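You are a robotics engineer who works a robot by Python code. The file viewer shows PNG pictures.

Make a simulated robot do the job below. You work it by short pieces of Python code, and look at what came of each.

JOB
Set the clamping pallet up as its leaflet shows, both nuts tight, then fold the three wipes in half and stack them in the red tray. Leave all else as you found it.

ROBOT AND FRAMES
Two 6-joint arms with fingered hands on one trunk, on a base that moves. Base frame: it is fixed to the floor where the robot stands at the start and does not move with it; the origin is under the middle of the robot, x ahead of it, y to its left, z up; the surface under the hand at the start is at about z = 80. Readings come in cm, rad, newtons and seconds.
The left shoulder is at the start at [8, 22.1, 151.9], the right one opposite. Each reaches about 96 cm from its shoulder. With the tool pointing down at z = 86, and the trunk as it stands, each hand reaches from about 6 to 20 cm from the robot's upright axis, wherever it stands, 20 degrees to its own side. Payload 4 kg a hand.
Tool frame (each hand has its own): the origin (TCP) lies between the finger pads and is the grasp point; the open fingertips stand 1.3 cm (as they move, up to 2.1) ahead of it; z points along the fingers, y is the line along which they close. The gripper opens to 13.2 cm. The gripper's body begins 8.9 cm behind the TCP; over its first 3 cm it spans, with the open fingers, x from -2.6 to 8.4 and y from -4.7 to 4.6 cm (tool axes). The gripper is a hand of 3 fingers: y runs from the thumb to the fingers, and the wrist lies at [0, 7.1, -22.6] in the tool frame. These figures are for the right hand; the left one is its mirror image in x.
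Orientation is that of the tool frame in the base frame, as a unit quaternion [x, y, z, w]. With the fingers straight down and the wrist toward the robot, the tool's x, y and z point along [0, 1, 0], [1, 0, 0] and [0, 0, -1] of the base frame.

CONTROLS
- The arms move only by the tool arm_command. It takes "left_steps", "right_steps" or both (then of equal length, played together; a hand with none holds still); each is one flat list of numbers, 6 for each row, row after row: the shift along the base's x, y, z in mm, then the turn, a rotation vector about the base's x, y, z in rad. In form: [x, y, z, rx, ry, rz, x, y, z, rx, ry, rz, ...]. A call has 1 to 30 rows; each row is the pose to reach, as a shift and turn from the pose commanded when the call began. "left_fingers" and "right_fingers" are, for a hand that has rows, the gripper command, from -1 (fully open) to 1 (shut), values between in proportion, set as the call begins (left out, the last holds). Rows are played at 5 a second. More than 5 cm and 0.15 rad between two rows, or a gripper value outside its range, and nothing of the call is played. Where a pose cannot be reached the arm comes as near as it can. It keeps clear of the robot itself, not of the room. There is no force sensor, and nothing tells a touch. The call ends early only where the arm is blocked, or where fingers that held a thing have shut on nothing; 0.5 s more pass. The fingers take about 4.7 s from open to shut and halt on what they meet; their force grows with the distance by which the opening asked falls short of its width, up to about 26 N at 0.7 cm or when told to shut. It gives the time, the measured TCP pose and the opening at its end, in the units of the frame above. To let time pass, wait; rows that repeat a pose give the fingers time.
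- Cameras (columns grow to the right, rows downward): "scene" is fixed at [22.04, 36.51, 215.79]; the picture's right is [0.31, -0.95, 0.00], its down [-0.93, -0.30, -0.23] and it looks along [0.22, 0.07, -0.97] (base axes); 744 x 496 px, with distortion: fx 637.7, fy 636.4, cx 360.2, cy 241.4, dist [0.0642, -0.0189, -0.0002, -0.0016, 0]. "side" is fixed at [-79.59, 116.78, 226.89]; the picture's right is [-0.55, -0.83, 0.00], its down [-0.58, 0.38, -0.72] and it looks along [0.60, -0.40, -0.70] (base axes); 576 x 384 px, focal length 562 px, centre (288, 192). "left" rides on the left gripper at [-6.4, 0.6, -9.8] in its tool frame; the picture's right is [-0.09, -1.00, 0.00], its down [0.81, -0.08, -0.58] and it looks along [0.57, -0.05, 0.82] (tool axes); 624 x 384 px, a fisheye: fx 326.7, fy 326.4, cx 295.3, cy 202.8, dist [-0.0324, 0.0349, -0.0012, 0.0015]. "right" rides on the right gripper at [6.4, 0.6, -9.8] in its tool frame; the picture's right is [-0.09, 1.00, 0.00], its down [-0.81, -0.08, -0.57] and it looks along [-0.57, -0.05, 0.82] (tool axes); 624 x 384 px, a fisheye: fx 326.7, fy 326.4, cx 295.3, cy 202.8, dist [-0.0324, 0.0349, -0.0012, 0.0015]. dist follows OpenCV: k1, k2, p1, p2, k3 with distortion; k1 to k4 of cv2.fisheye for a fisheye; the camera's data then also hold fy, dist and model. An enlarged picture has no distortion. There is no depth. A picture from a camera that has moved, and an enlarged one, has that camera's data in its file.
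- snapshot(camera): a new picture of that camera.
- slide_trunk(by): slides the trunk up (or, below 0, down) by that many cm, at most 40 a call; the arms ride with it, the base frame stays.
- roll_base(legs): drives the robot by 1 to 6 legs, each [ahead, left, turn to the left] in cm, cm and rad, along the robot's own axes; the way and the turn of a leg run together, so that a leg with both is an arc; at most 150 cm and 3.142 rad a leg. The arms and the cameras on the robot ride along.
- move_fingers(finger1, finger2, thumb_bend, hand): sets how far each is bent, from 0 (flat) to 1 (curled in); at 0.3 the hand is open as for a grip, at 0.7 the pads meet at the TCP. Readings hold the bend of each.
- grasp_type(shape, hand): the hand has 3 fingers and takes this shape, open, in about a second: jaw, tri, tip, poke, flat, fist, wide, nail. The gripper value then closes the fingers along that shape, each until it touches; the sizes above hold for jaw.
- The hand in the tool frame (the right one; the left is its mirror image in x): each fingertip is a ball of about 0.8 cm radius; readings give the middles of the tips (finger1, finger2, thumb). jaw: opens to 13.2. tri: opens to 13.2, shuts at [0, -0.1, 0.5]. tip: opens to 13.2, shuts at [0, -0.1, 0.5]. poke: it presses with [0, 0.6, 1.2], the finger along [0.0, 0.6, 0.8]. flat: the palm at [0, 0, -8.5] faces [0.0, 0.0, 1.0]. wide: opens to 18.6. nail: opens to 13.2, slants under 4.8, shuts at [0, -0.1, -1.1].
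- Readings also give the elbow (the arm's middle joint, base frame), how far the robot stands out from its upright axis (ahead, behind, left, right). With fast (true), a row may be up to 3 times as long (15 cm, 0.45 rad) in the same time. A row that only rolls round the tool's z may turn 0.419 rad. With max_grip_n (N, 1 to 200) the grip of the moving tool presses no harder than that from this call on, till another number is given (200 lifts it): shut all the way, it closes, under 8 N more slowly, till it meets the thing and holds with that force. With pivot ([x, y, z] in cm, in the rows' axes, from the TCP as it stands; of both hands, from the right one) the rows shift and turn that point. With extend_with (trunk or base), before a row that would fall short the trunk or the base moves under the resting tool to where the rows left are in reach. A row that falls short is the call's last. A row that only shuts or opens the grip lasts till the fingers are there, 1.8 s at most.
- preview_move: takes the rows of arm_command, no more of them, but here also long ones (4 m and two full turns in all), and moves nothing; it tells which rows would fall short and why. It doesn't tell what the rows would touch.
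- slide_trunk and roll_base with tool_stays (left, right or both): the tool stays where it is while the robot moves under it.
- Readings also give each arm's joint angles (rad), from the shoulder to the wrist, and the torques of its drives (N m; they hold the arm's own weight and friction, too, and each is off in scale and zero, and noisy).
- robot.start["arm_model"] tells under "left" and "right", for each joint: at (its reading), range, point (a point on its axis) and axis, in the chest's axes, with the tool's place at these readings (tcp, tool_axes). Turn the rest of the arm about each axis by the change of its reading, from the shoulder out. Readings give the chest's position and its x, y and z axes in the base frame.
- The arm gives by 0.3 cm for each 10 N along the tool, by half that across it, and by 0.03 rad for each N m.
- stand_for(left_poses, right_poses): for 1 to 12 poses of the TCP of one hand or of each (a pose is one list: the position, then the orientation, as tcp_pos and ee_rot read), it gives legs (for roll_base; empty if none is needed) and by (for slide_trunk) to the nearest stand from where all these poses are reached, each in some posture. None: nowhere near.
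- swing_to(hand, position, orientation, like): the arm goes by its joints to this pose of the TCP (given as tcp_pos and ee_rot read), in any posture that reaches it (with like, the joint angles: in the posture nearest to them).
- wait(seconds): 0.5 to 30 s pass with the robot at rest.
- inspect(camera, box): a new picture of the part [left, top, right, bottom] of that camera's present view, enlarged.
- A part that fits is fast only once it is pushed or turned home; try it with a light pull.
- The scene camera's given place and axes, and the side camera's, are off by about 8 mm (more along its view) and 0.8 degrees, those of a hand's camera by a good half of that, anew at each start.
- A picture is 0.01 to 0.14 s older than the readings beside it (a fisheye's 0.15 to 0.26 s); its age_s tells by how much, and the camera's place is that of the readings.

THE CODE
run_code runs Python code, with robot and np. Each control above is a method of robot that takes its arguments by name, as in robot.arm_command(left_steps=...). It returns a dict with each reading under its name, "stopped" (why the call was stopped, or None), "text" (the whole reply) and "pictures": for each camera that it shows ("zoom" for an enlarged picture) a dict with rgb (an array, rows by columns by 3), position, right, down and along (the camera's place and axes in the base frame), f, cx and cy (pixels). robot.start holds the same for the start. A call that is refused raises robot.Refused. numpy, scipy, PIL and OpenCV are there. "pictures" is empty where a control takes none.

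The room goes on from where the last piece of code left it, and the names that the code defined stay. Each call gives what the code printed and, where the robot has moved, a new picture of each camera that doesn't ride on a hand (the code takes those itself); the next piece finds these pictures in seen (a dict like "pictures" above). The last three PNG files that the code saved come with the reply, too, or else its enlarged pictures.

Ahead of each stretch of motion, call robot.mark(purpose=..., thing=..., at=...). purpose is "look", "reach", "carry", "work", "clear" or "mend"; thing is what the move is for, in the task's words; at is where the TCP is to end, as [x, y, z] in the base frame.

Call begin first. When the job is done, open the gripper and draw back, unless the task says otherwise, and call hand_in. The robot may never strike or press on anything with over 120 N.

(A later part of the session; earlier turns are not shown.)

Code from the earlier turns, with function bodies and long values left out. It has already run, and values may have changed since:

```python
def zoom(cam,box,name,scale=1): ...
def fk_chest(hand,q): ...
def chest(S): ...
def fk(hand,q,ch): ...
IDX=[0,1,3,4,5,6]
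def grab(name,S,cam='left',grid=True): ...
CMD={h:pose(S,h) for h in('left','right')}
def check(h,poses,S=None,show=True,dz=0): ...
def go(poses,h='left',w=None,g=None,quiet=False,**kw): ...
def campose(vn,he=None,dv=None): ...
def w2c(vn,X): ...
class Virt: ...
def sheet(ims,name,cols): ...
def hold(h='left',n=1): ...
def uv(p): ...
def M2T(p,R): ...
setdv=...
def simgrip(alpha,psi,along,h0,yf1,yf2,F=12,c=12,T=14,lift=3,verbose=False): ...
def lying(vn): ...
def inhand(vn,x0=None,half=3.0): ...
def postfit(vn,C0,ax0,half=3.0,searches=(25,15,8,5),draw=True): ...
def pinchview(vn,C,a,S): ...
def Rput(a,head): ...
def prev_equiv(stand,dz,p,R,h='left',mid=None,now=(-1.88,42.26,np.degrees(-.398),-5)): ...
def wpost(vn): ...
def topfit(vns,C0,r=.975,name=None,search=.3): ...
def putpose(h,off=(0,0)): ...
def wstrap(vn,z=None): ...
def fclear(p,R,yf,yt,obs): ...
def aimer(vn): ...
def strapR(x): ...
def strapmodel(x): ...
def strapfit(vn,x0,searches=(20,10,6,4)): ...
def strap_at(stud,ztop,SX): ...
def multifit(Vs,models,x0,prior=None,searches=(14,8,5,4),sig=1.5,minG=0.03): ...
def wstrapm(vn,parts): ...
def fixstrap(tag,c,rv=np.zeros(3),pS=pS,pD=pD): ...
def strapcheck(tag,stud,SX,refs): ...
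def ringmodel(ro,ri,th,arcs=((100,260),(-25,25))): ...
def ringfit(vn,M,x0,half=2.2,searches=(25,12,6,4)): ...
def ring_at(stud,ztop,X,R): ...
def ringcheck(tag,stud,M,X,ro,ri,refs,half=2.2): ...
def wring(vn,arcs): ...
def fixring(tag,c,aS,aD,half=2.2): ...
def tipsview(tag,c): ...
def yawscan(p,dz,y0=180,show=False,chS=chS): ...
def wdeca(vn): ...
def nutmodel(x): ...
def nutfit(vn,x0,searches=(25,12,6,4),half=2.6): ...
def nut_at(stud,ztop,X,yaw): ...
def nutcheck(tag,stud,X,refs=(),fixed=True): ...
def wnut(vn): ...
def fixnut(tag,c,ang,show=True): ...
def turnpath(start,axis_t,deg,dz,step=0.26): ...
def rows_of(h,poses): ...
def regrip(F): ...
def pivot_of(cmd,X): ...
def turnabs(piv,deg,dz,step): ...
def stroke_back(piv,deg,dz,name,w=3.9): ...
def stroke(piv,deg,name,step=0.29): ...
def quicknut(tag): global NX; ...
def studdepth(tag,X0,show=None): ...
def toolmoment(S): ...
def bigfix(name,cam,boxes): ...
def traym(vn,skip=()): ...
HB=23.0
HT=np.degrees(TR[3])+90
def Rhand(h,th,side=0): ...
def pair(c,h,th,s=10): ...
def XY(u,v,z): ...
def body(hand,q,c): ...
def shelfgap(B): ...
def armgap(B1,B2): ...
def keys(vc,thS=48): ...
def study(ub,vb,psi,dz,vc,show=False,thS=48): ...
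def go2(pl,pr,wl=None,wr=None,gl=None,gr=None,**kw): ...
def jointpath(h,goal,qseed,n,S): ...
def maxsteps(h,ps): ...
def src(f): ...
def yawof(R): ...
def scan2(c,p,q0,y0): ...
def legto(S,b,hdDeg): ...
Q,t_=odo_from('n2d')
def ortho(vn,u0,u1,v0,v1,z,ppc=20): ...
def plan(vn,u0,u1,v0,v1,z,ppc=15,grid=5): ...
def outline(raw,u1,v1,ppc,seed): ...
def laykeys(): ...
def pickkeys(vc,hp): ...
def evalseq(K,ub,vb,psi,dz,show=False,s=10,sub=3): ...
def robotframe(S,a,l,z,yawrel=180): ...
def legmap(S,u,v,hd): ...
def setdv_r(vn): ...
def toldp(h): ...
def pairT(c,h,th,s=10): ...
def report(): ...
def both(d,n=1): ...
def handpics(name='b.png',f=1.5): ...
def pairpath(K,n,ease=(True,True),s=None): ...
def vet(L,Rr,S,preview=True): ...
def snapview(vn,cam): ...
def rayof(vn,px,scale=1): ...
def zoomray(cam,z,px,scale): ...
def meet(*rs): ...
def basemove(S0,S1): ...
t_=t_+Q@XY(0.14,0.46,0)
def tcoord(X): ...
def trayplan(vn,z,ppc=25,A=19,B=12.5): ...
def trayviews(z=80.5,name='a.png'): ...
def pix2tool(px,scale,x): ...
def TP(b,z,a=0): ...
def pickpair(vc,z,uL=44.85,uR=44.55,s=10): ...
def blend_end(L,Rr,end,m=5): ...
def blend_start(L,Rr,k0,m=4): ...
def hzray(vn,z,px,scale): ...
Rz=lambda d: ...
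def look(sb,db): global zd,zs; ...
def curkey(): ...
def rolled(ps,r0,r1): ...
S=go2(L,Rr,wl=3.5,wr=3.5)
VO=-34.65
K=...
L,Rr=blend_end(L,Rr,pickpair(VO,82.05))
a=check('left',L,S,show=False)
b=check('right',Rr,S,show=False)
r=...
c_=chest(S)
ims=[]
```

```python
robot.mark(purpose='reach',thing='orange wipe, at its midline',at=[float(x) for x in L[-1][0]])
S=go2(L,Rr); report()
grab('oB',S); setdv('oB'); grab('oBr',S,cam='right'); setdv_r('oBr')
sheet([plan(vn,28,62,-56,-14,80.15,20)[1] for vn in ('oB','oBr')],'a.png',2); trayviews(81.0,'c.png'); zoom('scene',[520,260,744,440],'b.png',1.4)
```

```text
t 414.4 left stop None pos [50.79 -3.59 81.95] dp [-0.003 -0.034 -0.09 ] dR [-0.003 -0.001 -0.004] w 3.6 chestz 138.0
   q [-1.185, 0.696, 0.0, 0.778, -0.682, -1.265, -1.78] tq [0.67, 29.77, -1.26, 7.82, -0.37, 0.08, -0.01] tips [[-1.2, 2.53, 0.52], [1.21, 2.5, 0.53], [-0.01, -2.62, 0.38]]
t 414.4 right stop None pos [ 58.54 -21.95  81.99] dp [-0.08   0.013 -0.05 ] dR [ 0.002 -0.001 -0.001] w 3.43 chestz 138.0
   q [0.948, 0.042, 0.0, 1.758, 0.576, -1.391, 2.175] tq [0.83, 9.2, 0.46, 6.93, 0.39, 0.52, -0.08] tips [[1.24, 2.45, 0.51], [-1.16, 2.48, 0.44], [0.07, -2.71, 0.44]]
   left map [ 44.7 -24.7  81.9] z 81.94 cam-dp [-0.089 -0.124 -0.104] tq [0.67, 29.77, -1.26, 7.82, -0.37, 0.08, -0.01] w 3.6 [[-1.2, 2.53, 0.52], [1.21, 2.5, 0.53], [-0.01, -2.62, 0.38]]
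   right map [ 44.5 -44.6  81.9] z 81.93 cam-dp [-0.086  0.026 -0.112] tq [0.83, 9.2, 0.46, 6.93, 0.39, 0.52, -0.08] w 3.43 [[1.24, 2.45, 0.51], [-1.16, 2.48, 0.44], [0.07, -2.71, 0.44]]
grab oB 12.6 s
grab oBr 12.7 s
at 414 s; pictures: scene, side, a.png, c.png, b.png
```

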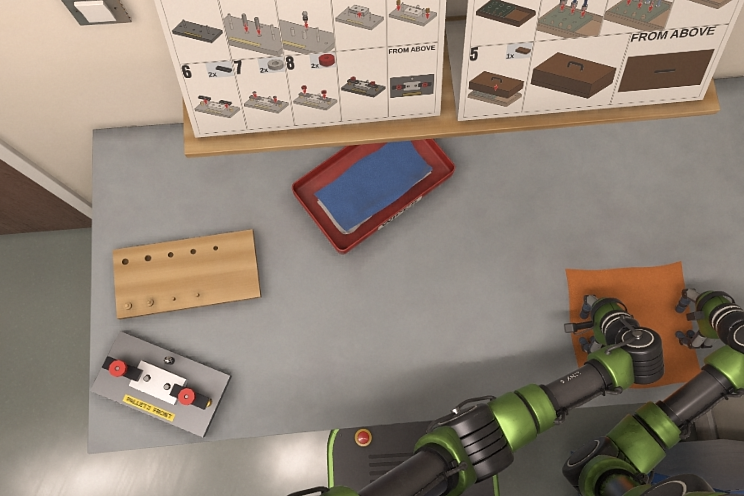

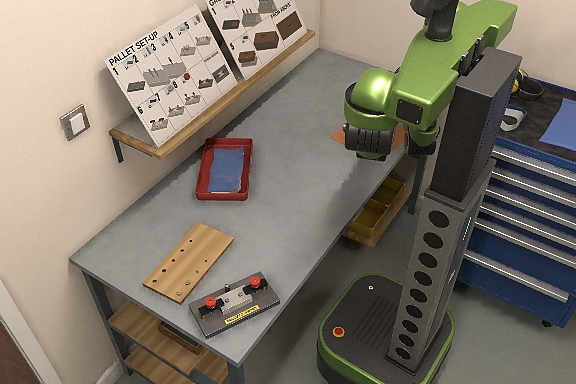

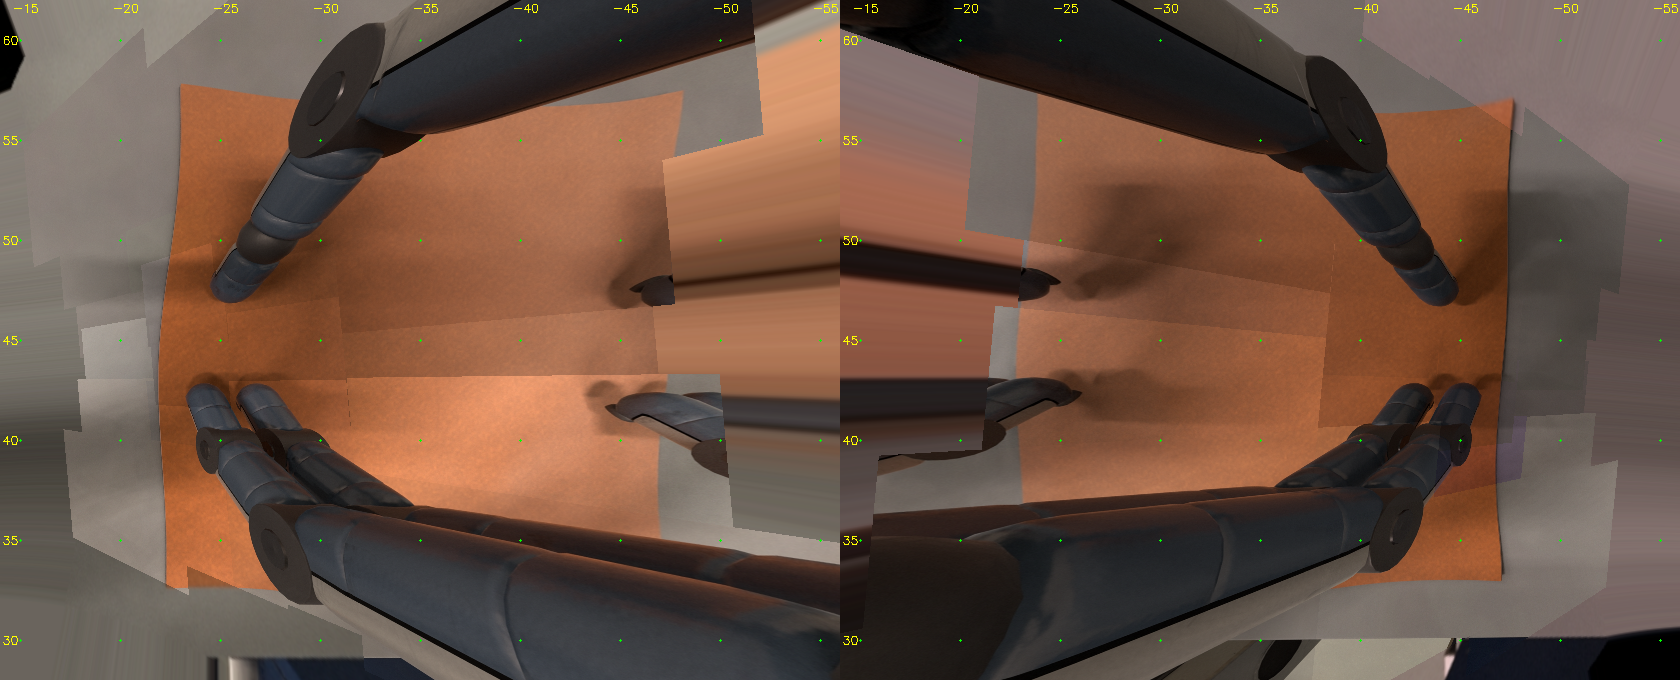

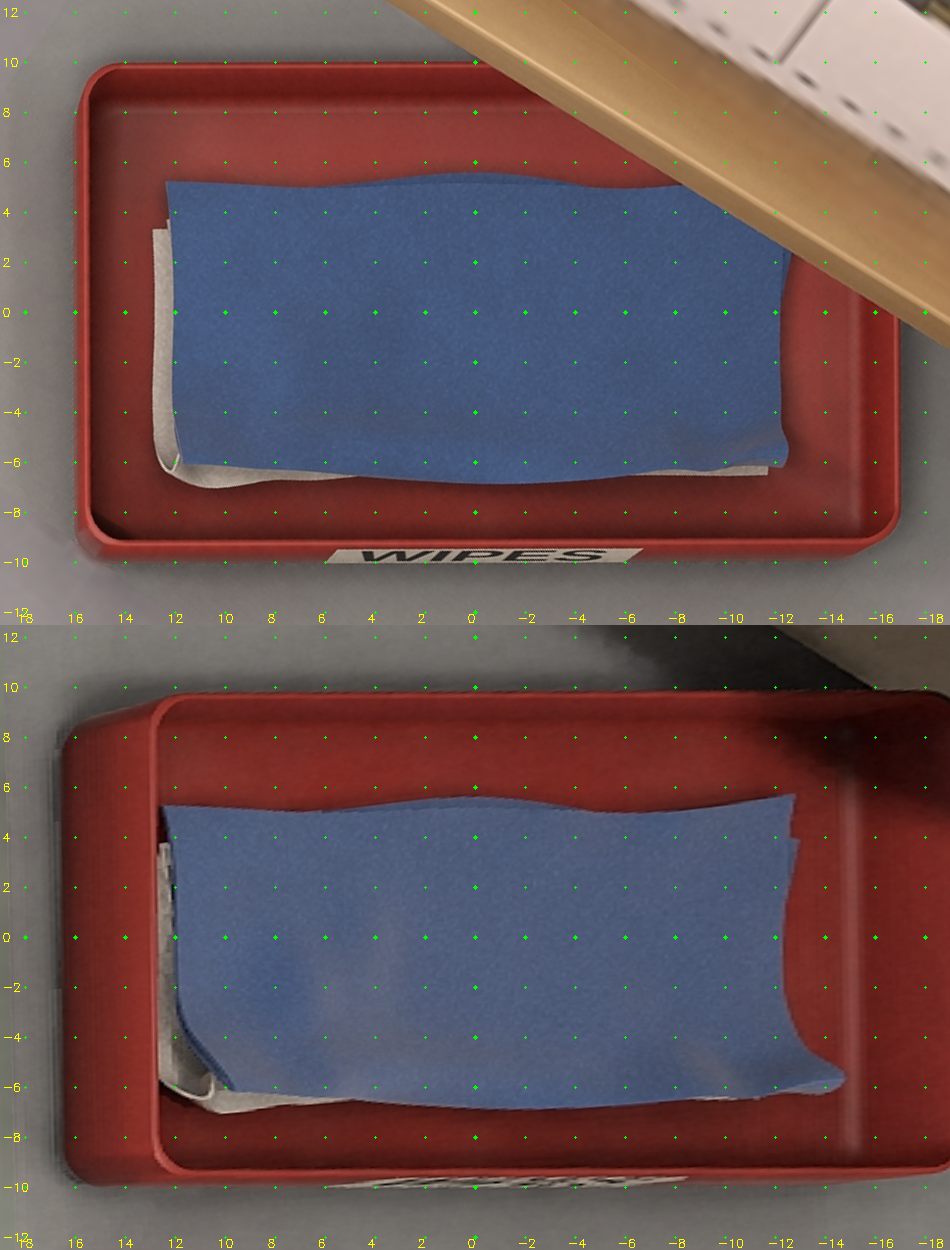

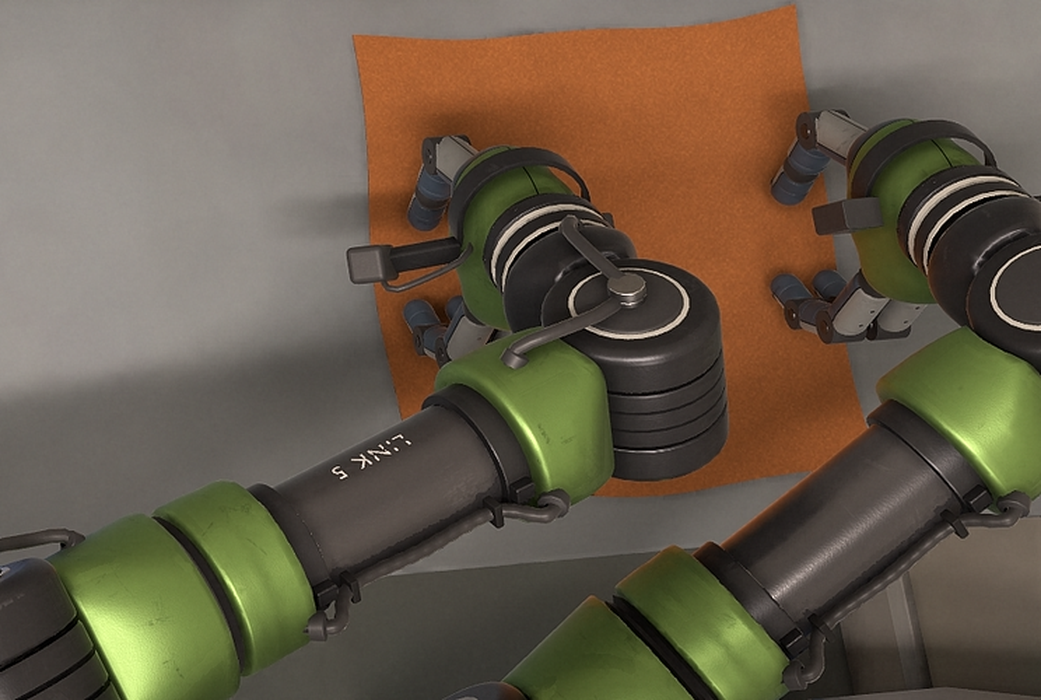

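```python
S=go2(*both([0,0,-0.65],2)); report()
robot.mark(purpose='work',thing='orange wipe: pinch up its midline',at=[float(x) for x in CMD['left'][0]])
S=go2(hold('left',1),hold('right',1),gl=1.0,gr=1.0); report()
zoom('left',[200,95,440,255],'a.png',1.5); zoom('right',[190,90,430,250],'b.png',1.5); zoom('scene',[544,250,744,400],'c.png',1.5)
```

```text
t 415.2 left stop None pos [50.75 -3.55 81.5 ] dp [-0.043  0.006  0.11 ] dR [-0.003 -0.001 -0.004] w 3.63 chestz 138.02
   q [-1.185, 0.703, 0.0, 0.752, -0.688, -1.25, -1.77] tq [1.04, 27.39, -1.28, 5.83, -0.21, 0.15, 0.09] tips [[-1.2, 2.53, 0.52], [1.21, 2.5, 0.53], [-0.01, -2.62, 0.38]]
t 415.2 right stop None pos [ 58.48 -21.94  81.47] dp [-0.14   0.023  0.08 ] dR [-0.001 -0.004 -0.001] w 3.46 chestz 138.02
   q [0.948, 0.038, 0.0, 1.742, 0.576, -1.375, 2.164] tq [-0.55, 9.03, -0.25, 5.54, 0.22, 0.14, 0.04] tips [[1.24, 2.45, 0.51], [-1.16, 2.48, 0.44], [0.07, -2.71, 0.44]]
   left map [ 44.7 -24.7  81.5] z 81.48 cam-dp [-0.14  -0.079  0.089] tq [1.04, 27.39, -1.28, 5.83, -0.21, 0.15, 0.09] w 3.63 [[-1.2, 2.53, 0.52], [1.21, 2.5, 0.53], [-0.01, -2.62, 0.38]]
   right map [ 44.5 -44.6  81.4] z 81.42 cam-dp [-0.123  0.035  0.028] tq [-0.55, 9.03, -0.25, 5.54, 0.22, 0.14, 0.04] w 3.46 [[1.24, 2.45, 0.51], [-1.16, 2.48, 0.44], [0.07, -2.71, 0.44]]
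t 418.2 left stop None pos [50.83 -3.66 81.56] dp [ 0.037 -0.104  0.17 ] dR [-0.005 -0.004 -0.006] w 0.0 chestz 138.0
   q [-1.185, 0.705, 0.0, 0.75, -0.688, -1.248, -1.766] tq [1.53, 24.13, -1.43, 5.44, -0.28, -0.21, -0.13] tips [[-1.18, 0.56, 0.51], [1.21, 0.37, 0.64], [0.05, -1.0, 0.43]]
t 418.2 right stop None pos [ 58.52 -21.83  81.5 ] dp [-0.1    0.133  0.11 ] dR [0.001 0.002 0.   ] w 0.0 chestz 138.0
   q [0.944, 0.042, 0.0, 1.742, 0.574, -1.379, 2.169] tq [0.5, 8.11, 0.07, 5.46, -0.16, 0.66, -0.27] tips [[1.14, 0.95, 0.47], [-1.21, 0.95, 0.52], [0.01, -0.43, 0.51]]
   left map [ 44.7 -24.8  81.5] z 81.54 cam-dp [-0.053 -0.177  0.148] tq [1.53, 24.13, -1.43, 5.44, -0.28, -0.21, -0.13] w 0.0 [[-1.18, 0.56, 0.51], [1.21, 0.37, 0.64], [0.05, -1.0, 0.43]]
   right map [ 44.5 -44.5  81.4] z 81.43 cam-dp [-0.103  0.127  0.04 ] tq [0.5, 8.11, 0.07, 5.46, -0.16, 0.66, -0.27] w 0.0 [[1.14, 0.95, 0.47], [-1.21, 0.95, 0.52], [0.01, -0.43, 0.51]]
at 418 s; pictures: scene, side, a.png, b.png, c.png
```

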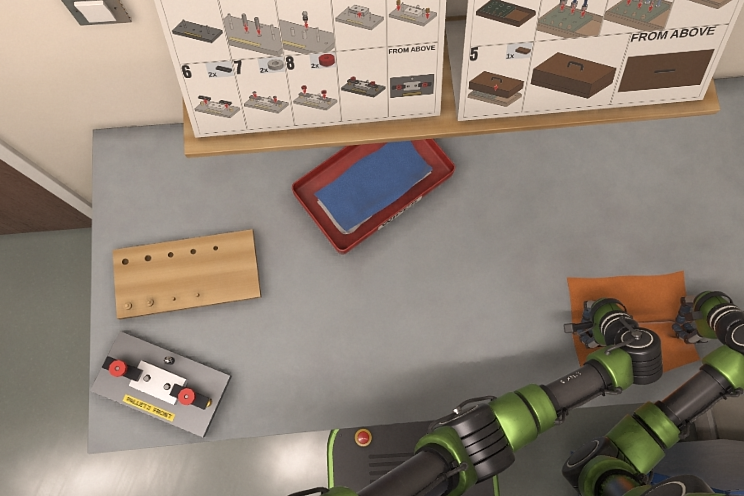

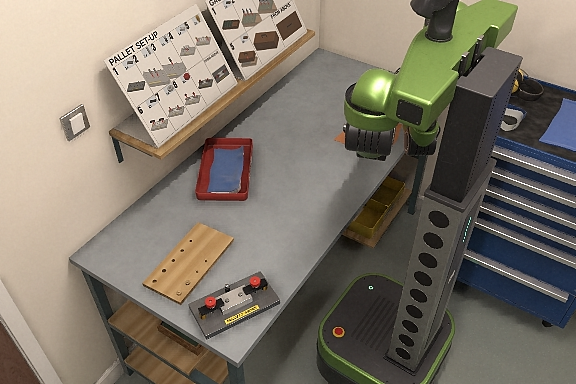

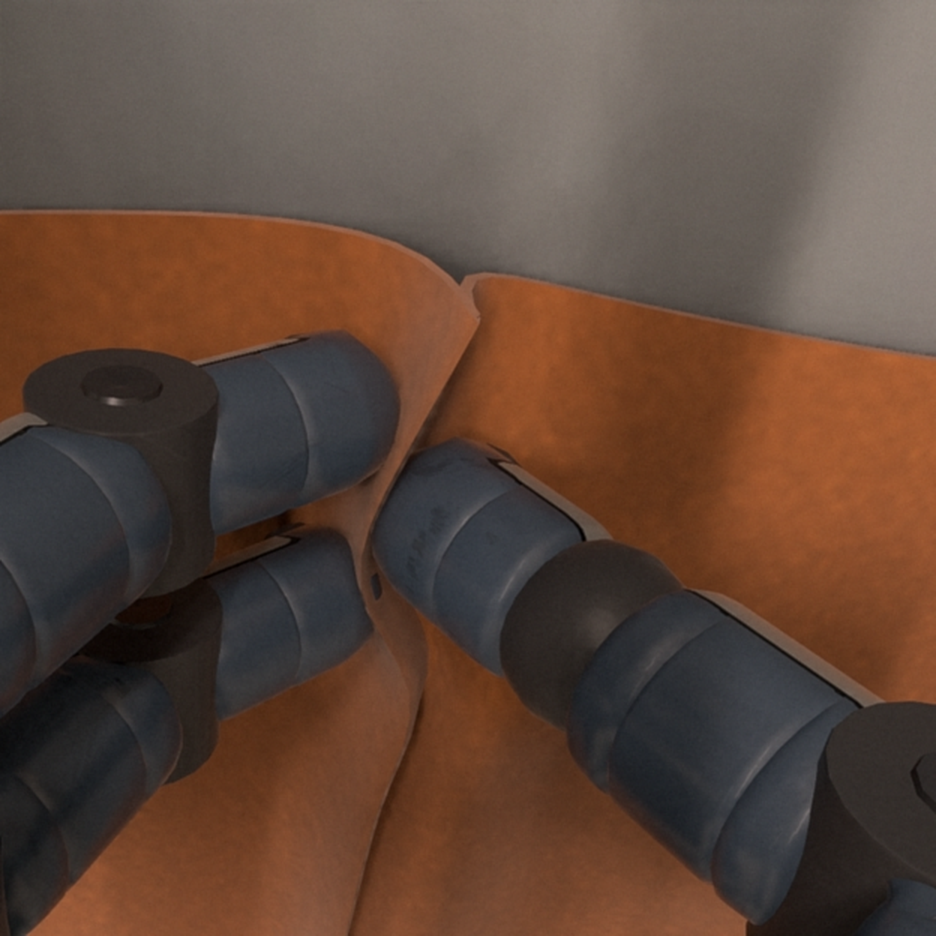

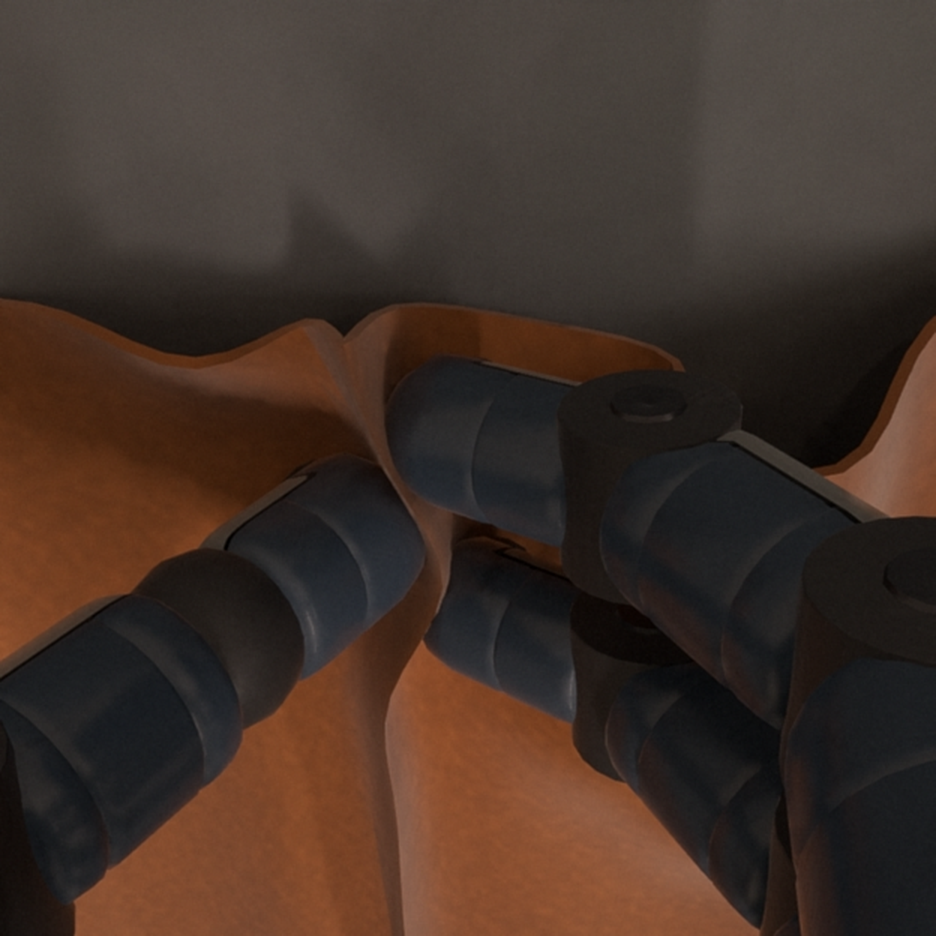

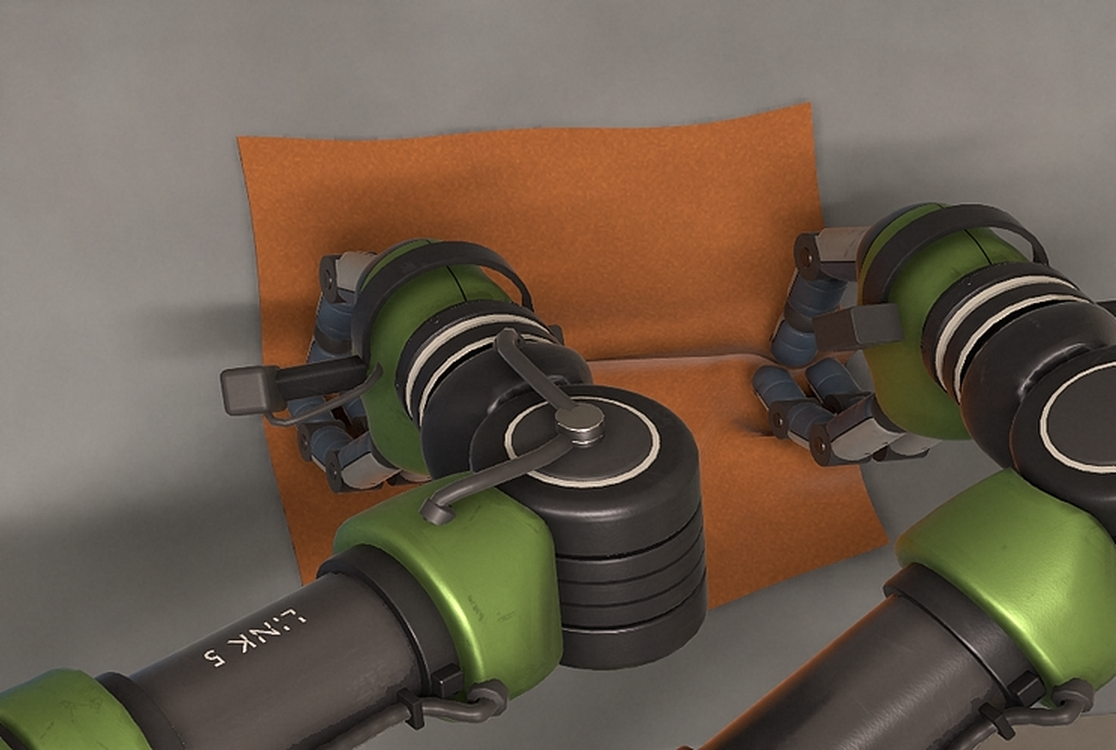

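```python
SP=9.55
k0=curkey(); k0=(k0[0],HB,0,k0[3])
K1=[k0,(XY(44.7,VO,86),HB,0,9.75),(XY(45.2,VO+.3,92),HB+1,4,9.6),(XY(48,-30,96),HB+4,9,SP),(XY(54,-17,97.5),HB+11,15,SP)]
L,Rr=pairpath(K1,16); L,Rr=blend_start(L,Rr,k0,5); n=len(L)
L=[(p,R@Rz(r)) for (p,R),r in zip(L,np.interp(np.arange(1,n+1),[0,4,11,16],[0,0,26,26]))]
assert vet(L,Rr,S)
robot.mark(purpose='work',thing='orange wipe: lift its midline so the halves hang together',at=[float(x) for x in L[-1][0]])
S=go2(L,Rr); report()
look([450,200,670,365],[280,75,380,175])
```

```text
steps (np.float64(2.45), 0.066) (np.float64(2.57), 0.036) margins 0.44 0.35 err 0.00 shelf 19.8 arms 1.5 min|q5| 1.27
every row is in reach
t 421.9 left stop None pos [50.57 15.   97.42] dp [-0.026  0.023 -0.07 ] dR [-0.004  0.006 -0.005] w 0.0 chestz 138.0
   q [-1.005, 0.288, 0.0, 1.831, -0.667, -1.435, -2.562] tq [1.73, 19.64, -1.31, 7.68, -0.59, 0.04, -0.12] tips [[-1.21, 0.42, 0.51], [1.21, 0.22, 0.55], [-0.04, -0.81, 0.26]]
t 421.9 right stop None pos [61.41 -0.67 97.38] dp [-0.113  0.018 -0.11 ] dR [-0.008 -0.001 -0.009] w 0.0 chestz 138.0
   q [0.508, -0.028, 0.0, 2.231, 0.578, -1.414, 2.562] tq [0.83, 8.15, 0.01, 7.06, 0.18, 1.0, -0.2] tips [[1.23, 0.72, 0.49], [-1.15, 0.7, 0.5], [0.02, -0.33, 0.4]]
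   left map [52.1 -7.6 97.4] z 97.40 cam-dp [-0.106 -0.053 -0.089] tq [1.73, 19.64, -1.31, 7.68, -0.59, 0.04, -0.12] w 0.0 [[-1.21, 0.42, 0.51], [1.21, 0.22, 0.55], [-0.04, -0.81, 0.26]]
   right map [ 55.7 -26.3  97.3] z 97.31 cam-dp [-0.091  0.024 -0.178] tq [0.83, 8.15, 0.01, 7.06, 0.18, 1.0, -0.2] w 0.0 [[1.23, 0.72, 0.49], [-1.15, 0.7, 0.5], [0.02, -0.33, 0.4]]
at 423 s; pictures: scene, side, b.png, a.png, c.png
```

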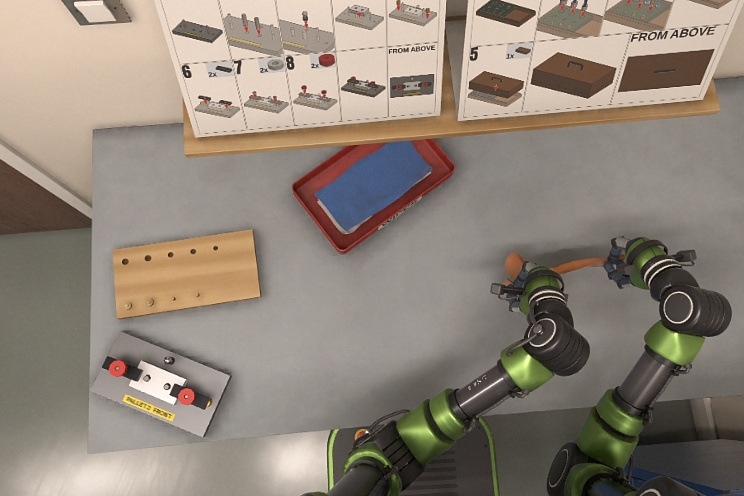

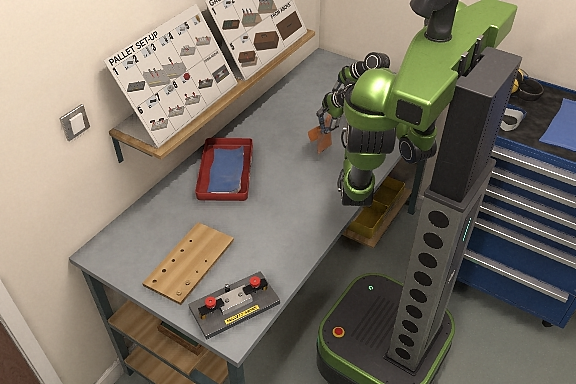

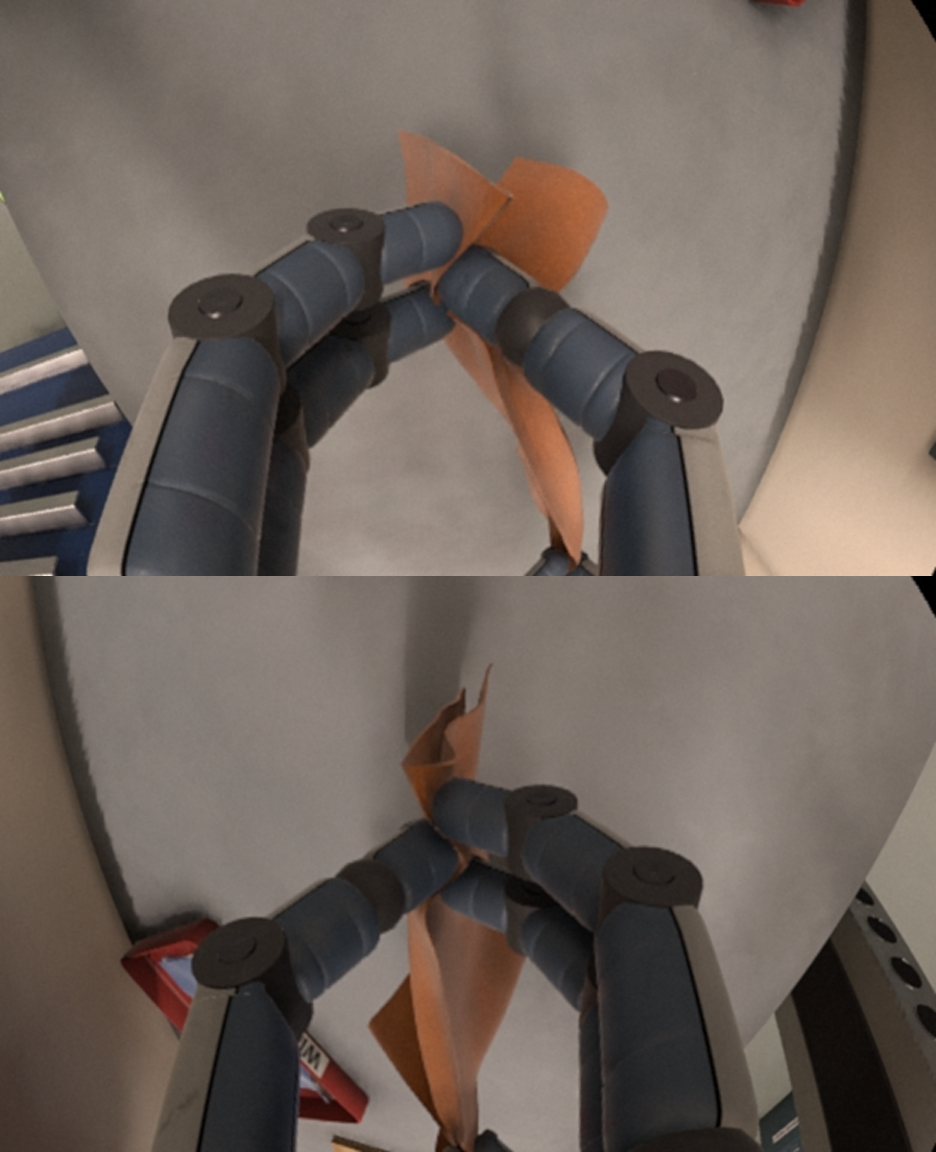

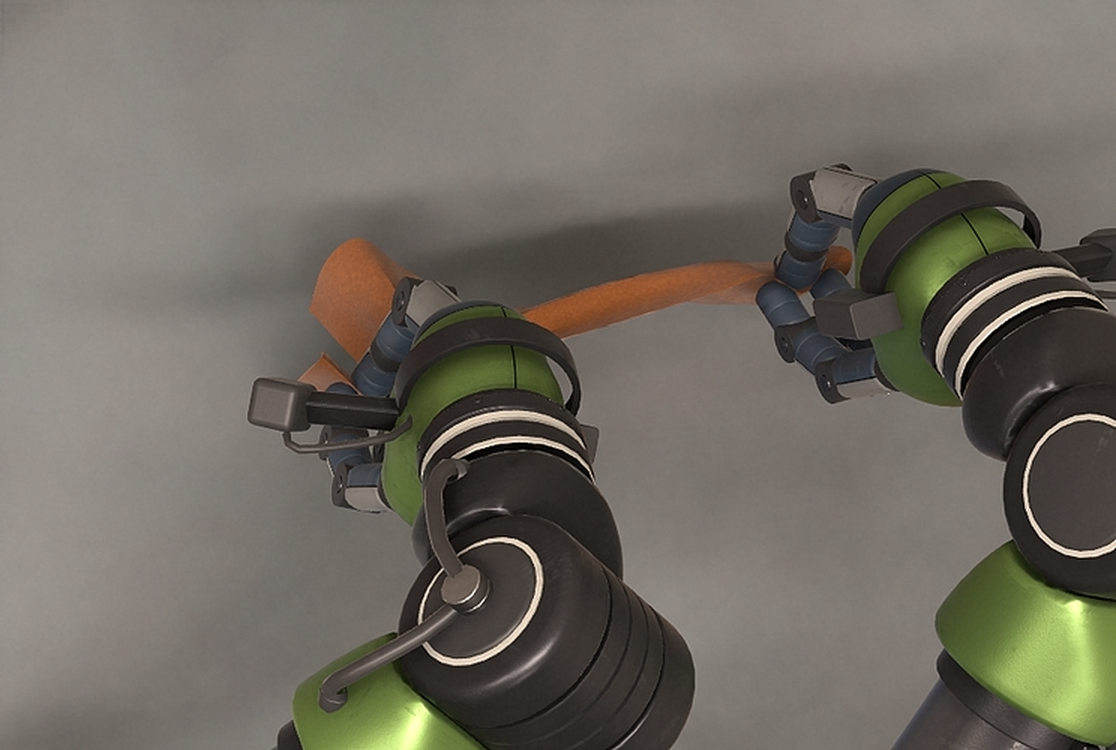

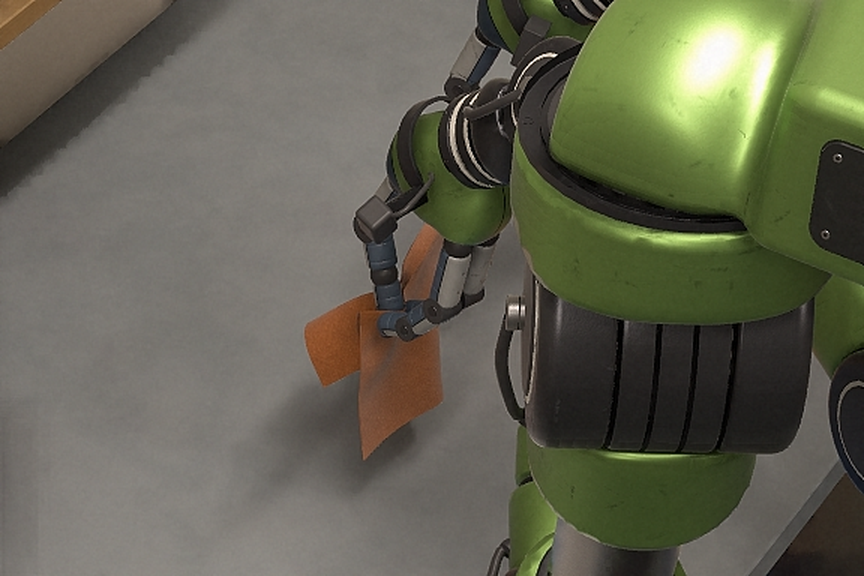

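```python
p0,R0=CMD['left']; L=[(p0,R0@Rz(d)) for d in (8.5,17,19)]; Rr=hold('right',3)
assert vet(L,Rr,S)
robot.mark(purpose='mend',thing='orange wipe: let the flute in its far half drop out',at=[float(x) for x in p0])
S=go(L); report()
look([450,200,670,365],[280,75,380,175])
```

```text
steps (np.float64(0.0), 0.148) (np.float64(0.0), 0.0) margins 0.11 0.35 err 0.00 shelf 19.8 arms 9.4 min|q5| 1.35
every row is in reach
t 423.5 stop None pos [50.59 14.97 97.44] dp [-0.006 -0.007 -0.05 ] dR [-0.001  0.004 -0.005] w 0.0 chestz 138.0
   q [-0.965, 0.262, 0.0, 1.88, -0.443, -1.351, -2.894] tq [1.94, 18.85, -1.34, 7.81, -0.33, 0.24, -0.16] tips [[-1.2, 0.37, 0.47], [1.21, 0.22, 0.55], [-0.04, -0.81, 0.26]]
   left map [52.  -7.7 97.4] z 97.43 cam-dp [-0.102 -0.092 -0.06 ] tq [1.94, 18.85, -1.34, 7.81, -0.33, 0.24, -0.16] w 0.0 [[-1.2, 0.37, 0.47], [1.21, 0.22, 0.55], [-0.04, -0.81, 0.26]]
   right map [ 55.7 -26.3  97.3] z 97.31 cam-dp [-0.102  0.036 -0.179] tq [0.66, 8.75, -0.31, 6.35, 0.26, 0.87, -0.21] w 0.0 [[1.23, 0.72, 0.49], [-1.15, 0.7, 0.5], [0.02, -0.33, 0.4]]
at 424 s; pictures: scene, side, b.png, a.png, c.png
```

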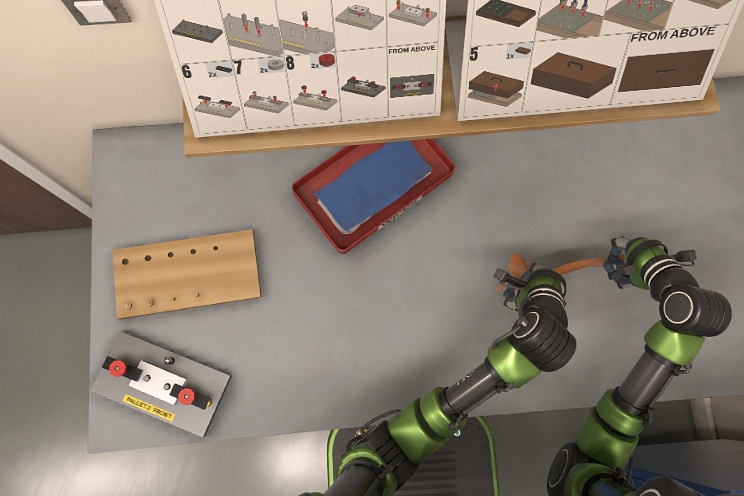

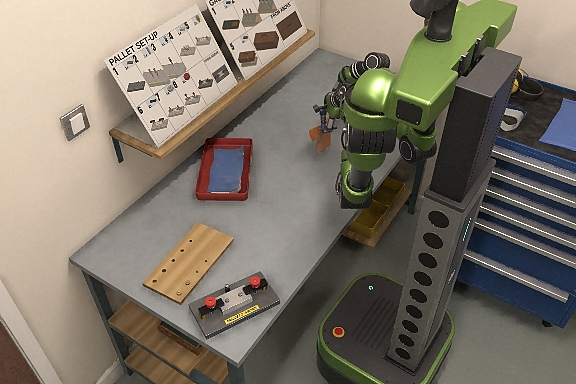

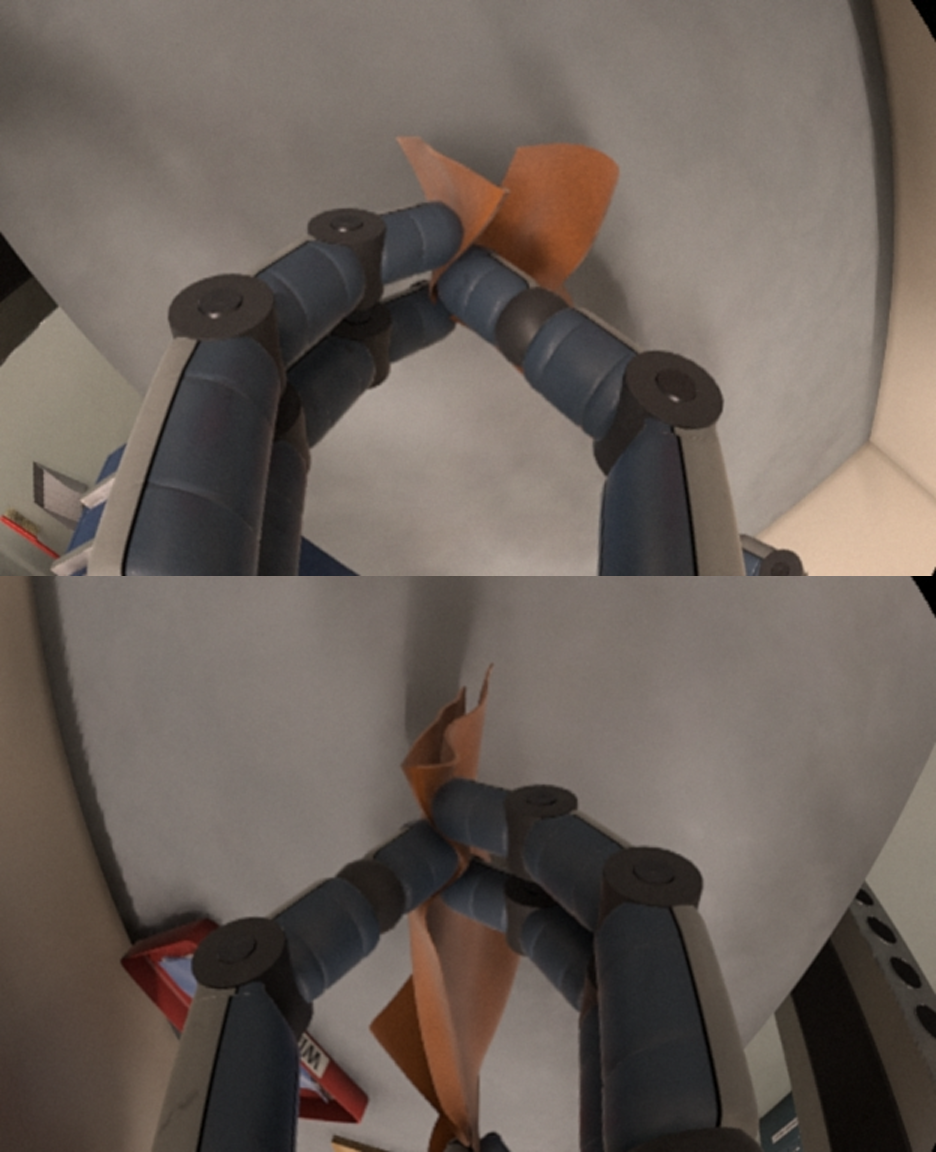

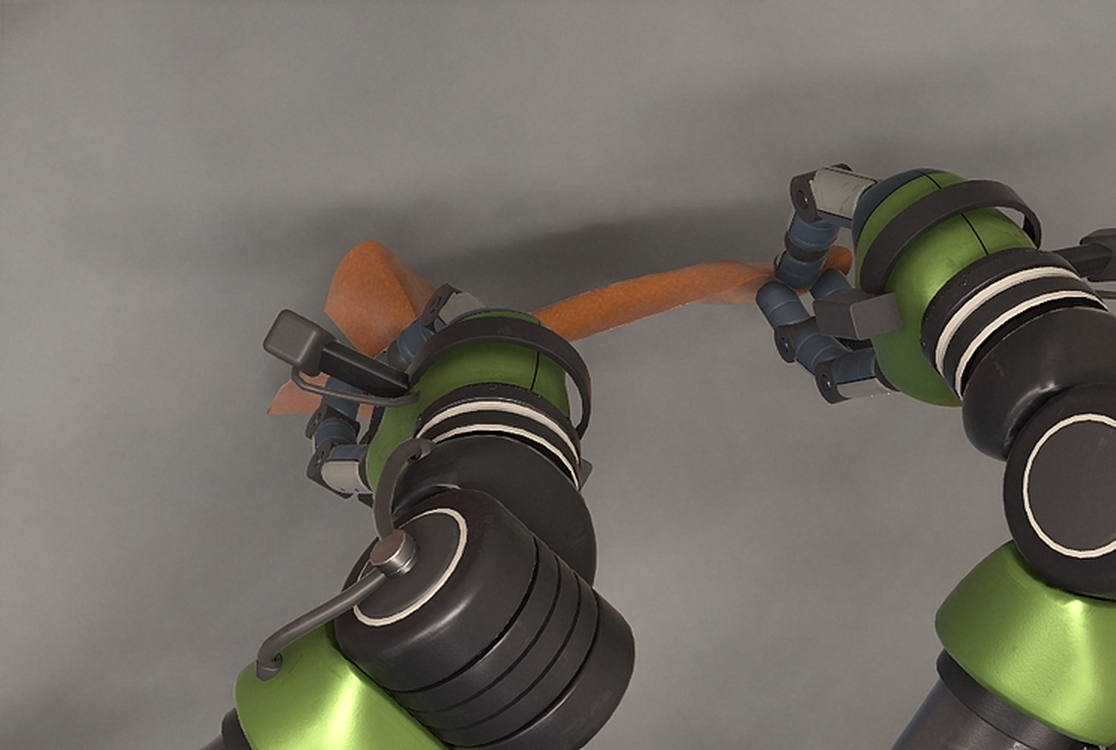

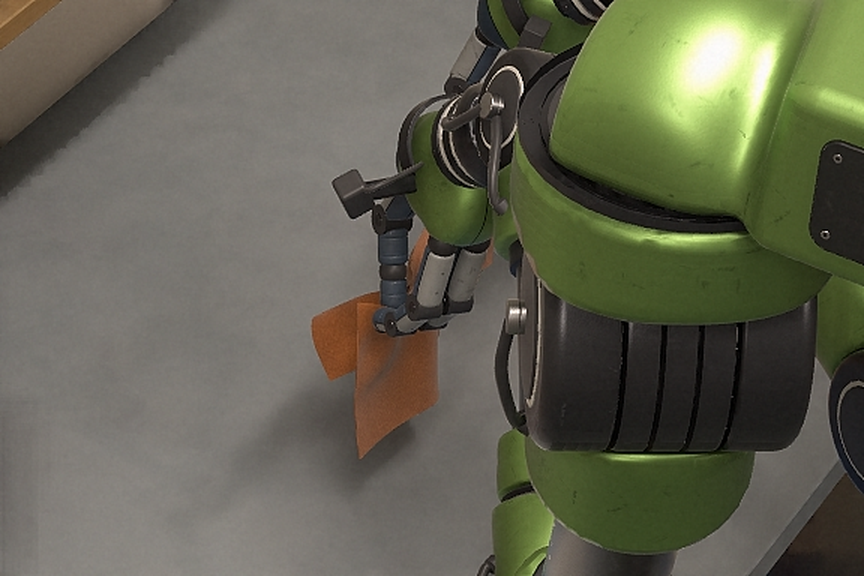

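```python
zl=zoom('left',[240,70,430,260],'a.png',1.7); zd=zoom('side',[300,115,345,160],'c.png',1.7); zr=zoom('right',[220,240,370,384],'b.png',1.7)
```

```text
at 424 s; pictures: a.png, c.png, b.png
```

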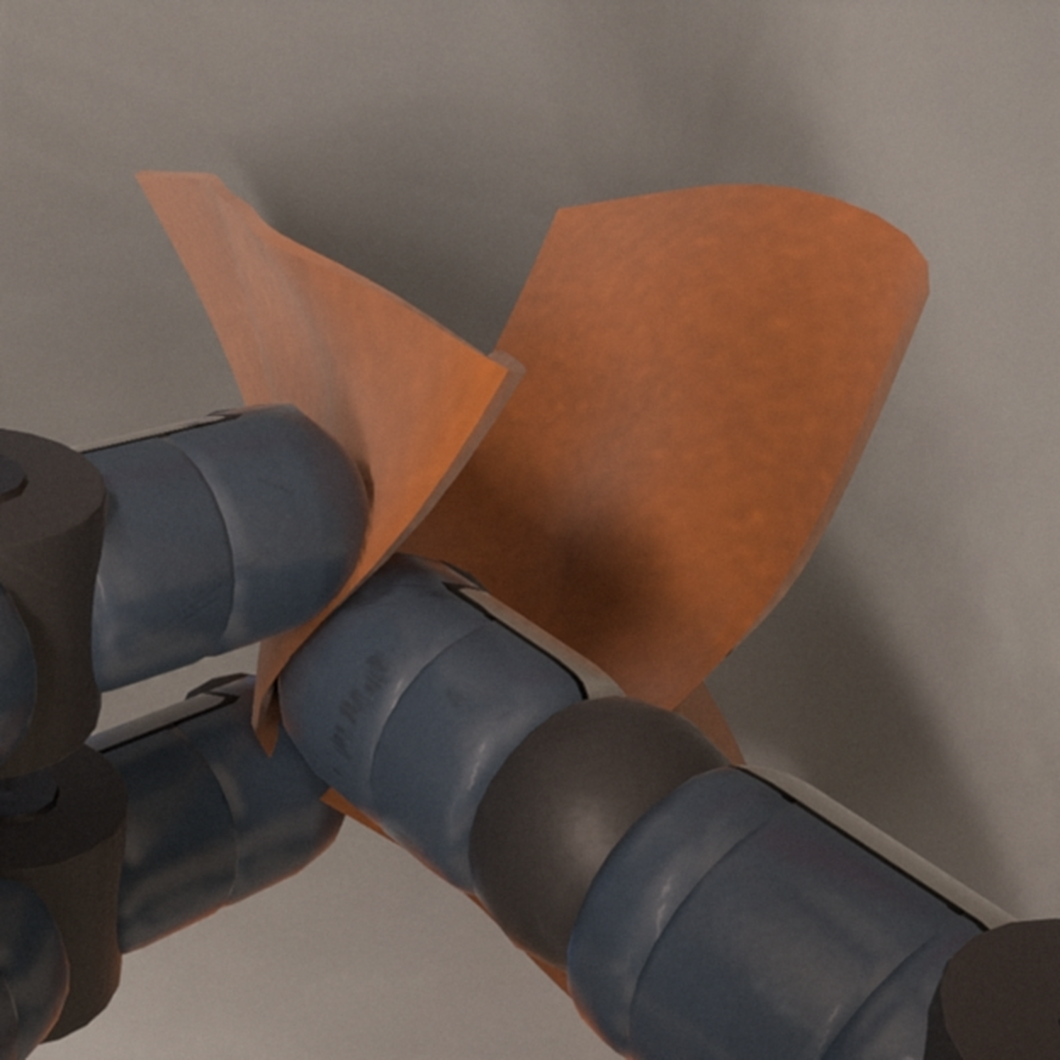

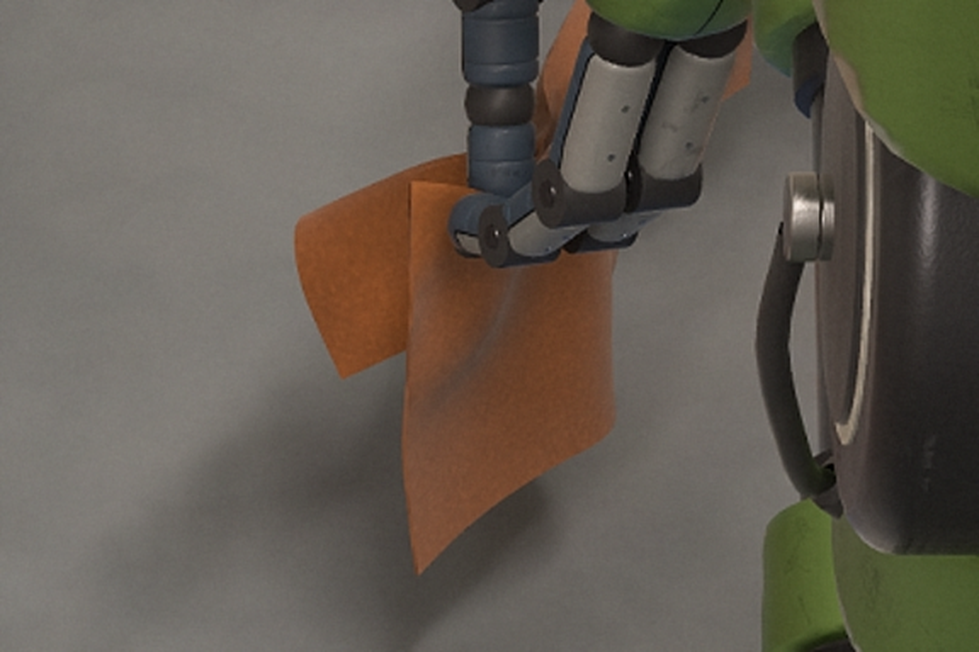

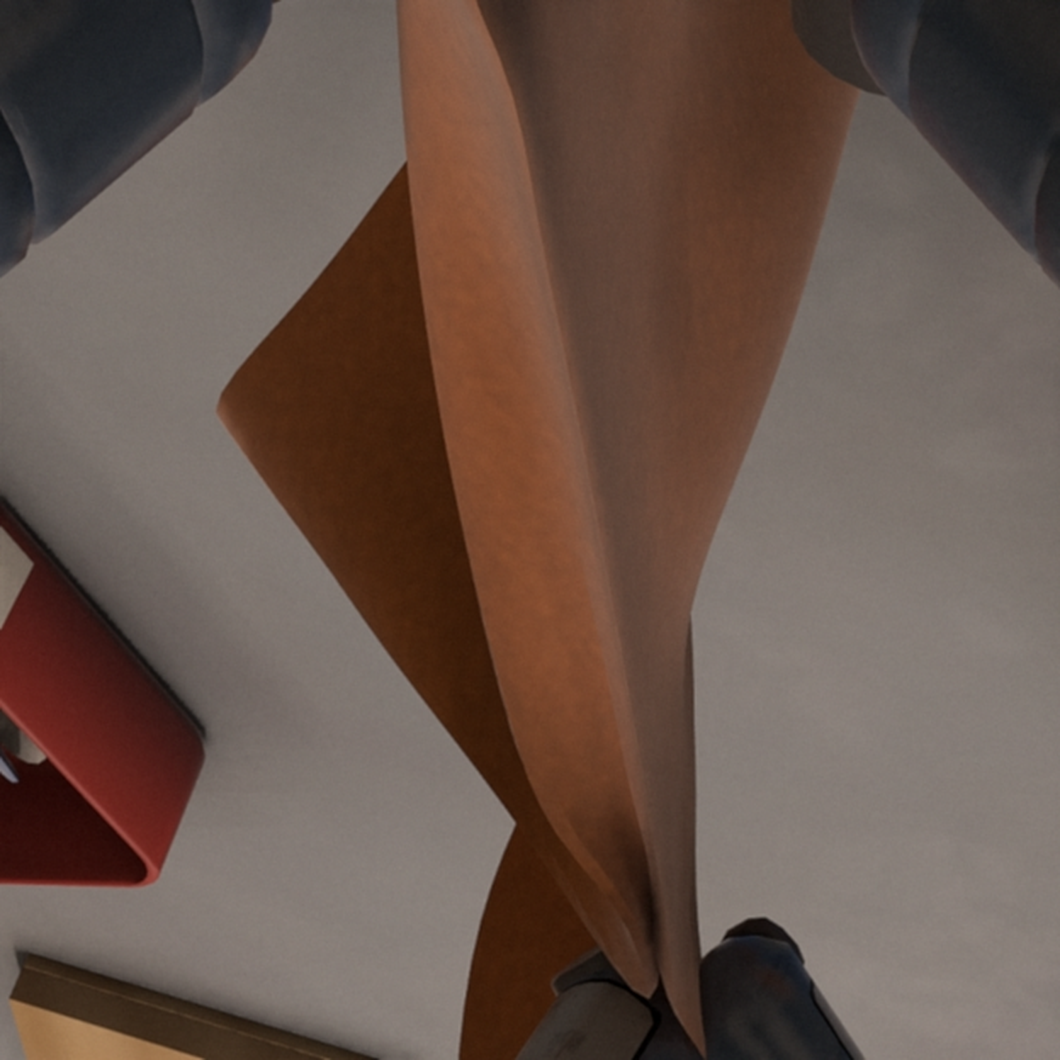

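```python
p0,R0=CMD['left']; L=[(p0,R0@Rz(-d)) for d in (6,14,22,30,33)]
S=go(L,g=1.0,max_grip_n=3); report(); ROLL=12
look([450,200,670,365],[280,75,380,175])
```

```text
t 425.4 stop None pos [50.63 14.99 97.45] dp [ 0.034  0.013 -0.04 ] dR [-0.005 -0.003 -0.006] w 0.0 chestz 138.0
   q [-1.03, 0.318, 0.0, 1.782, -0.808, -1.529, -2.332] tq [2.07, 21.19, -1.27, 7.05, -0.53, 0.03, -0.18] tips [[-1.23, 0.46, 0.59], [1.22, 0.34, 0.6], [0.04, -0.79, 0.42]]
   left map [52.1 -7.7 97.5] z 97.46 cam-dp [-0.05  -0.053 -0.032] tq [2.07, 21.19, -1.27, 7.05, -0.53, 0.03, -0.18] w 0.0 [[-1.23, 0.46, 0.59], [1.22, 0.34, 0.6], [0.04, -0.79, 0.42]]
   right map [ 55.7 -26.3  97.3] z 97.32 cam-dp [-0.14   0.059 -0.17 ] tq [1.52, 8.11, 0.2, 6.75, 0.06, 0.89, -0.27] w 0.0 [[1.23, 0.72, 0.49], [-1.15, 0.7, 0.5], [0.02, -0.33, 0.4]]
at 426 s; pictures: scene, side, b.png, a.png, c.png
```

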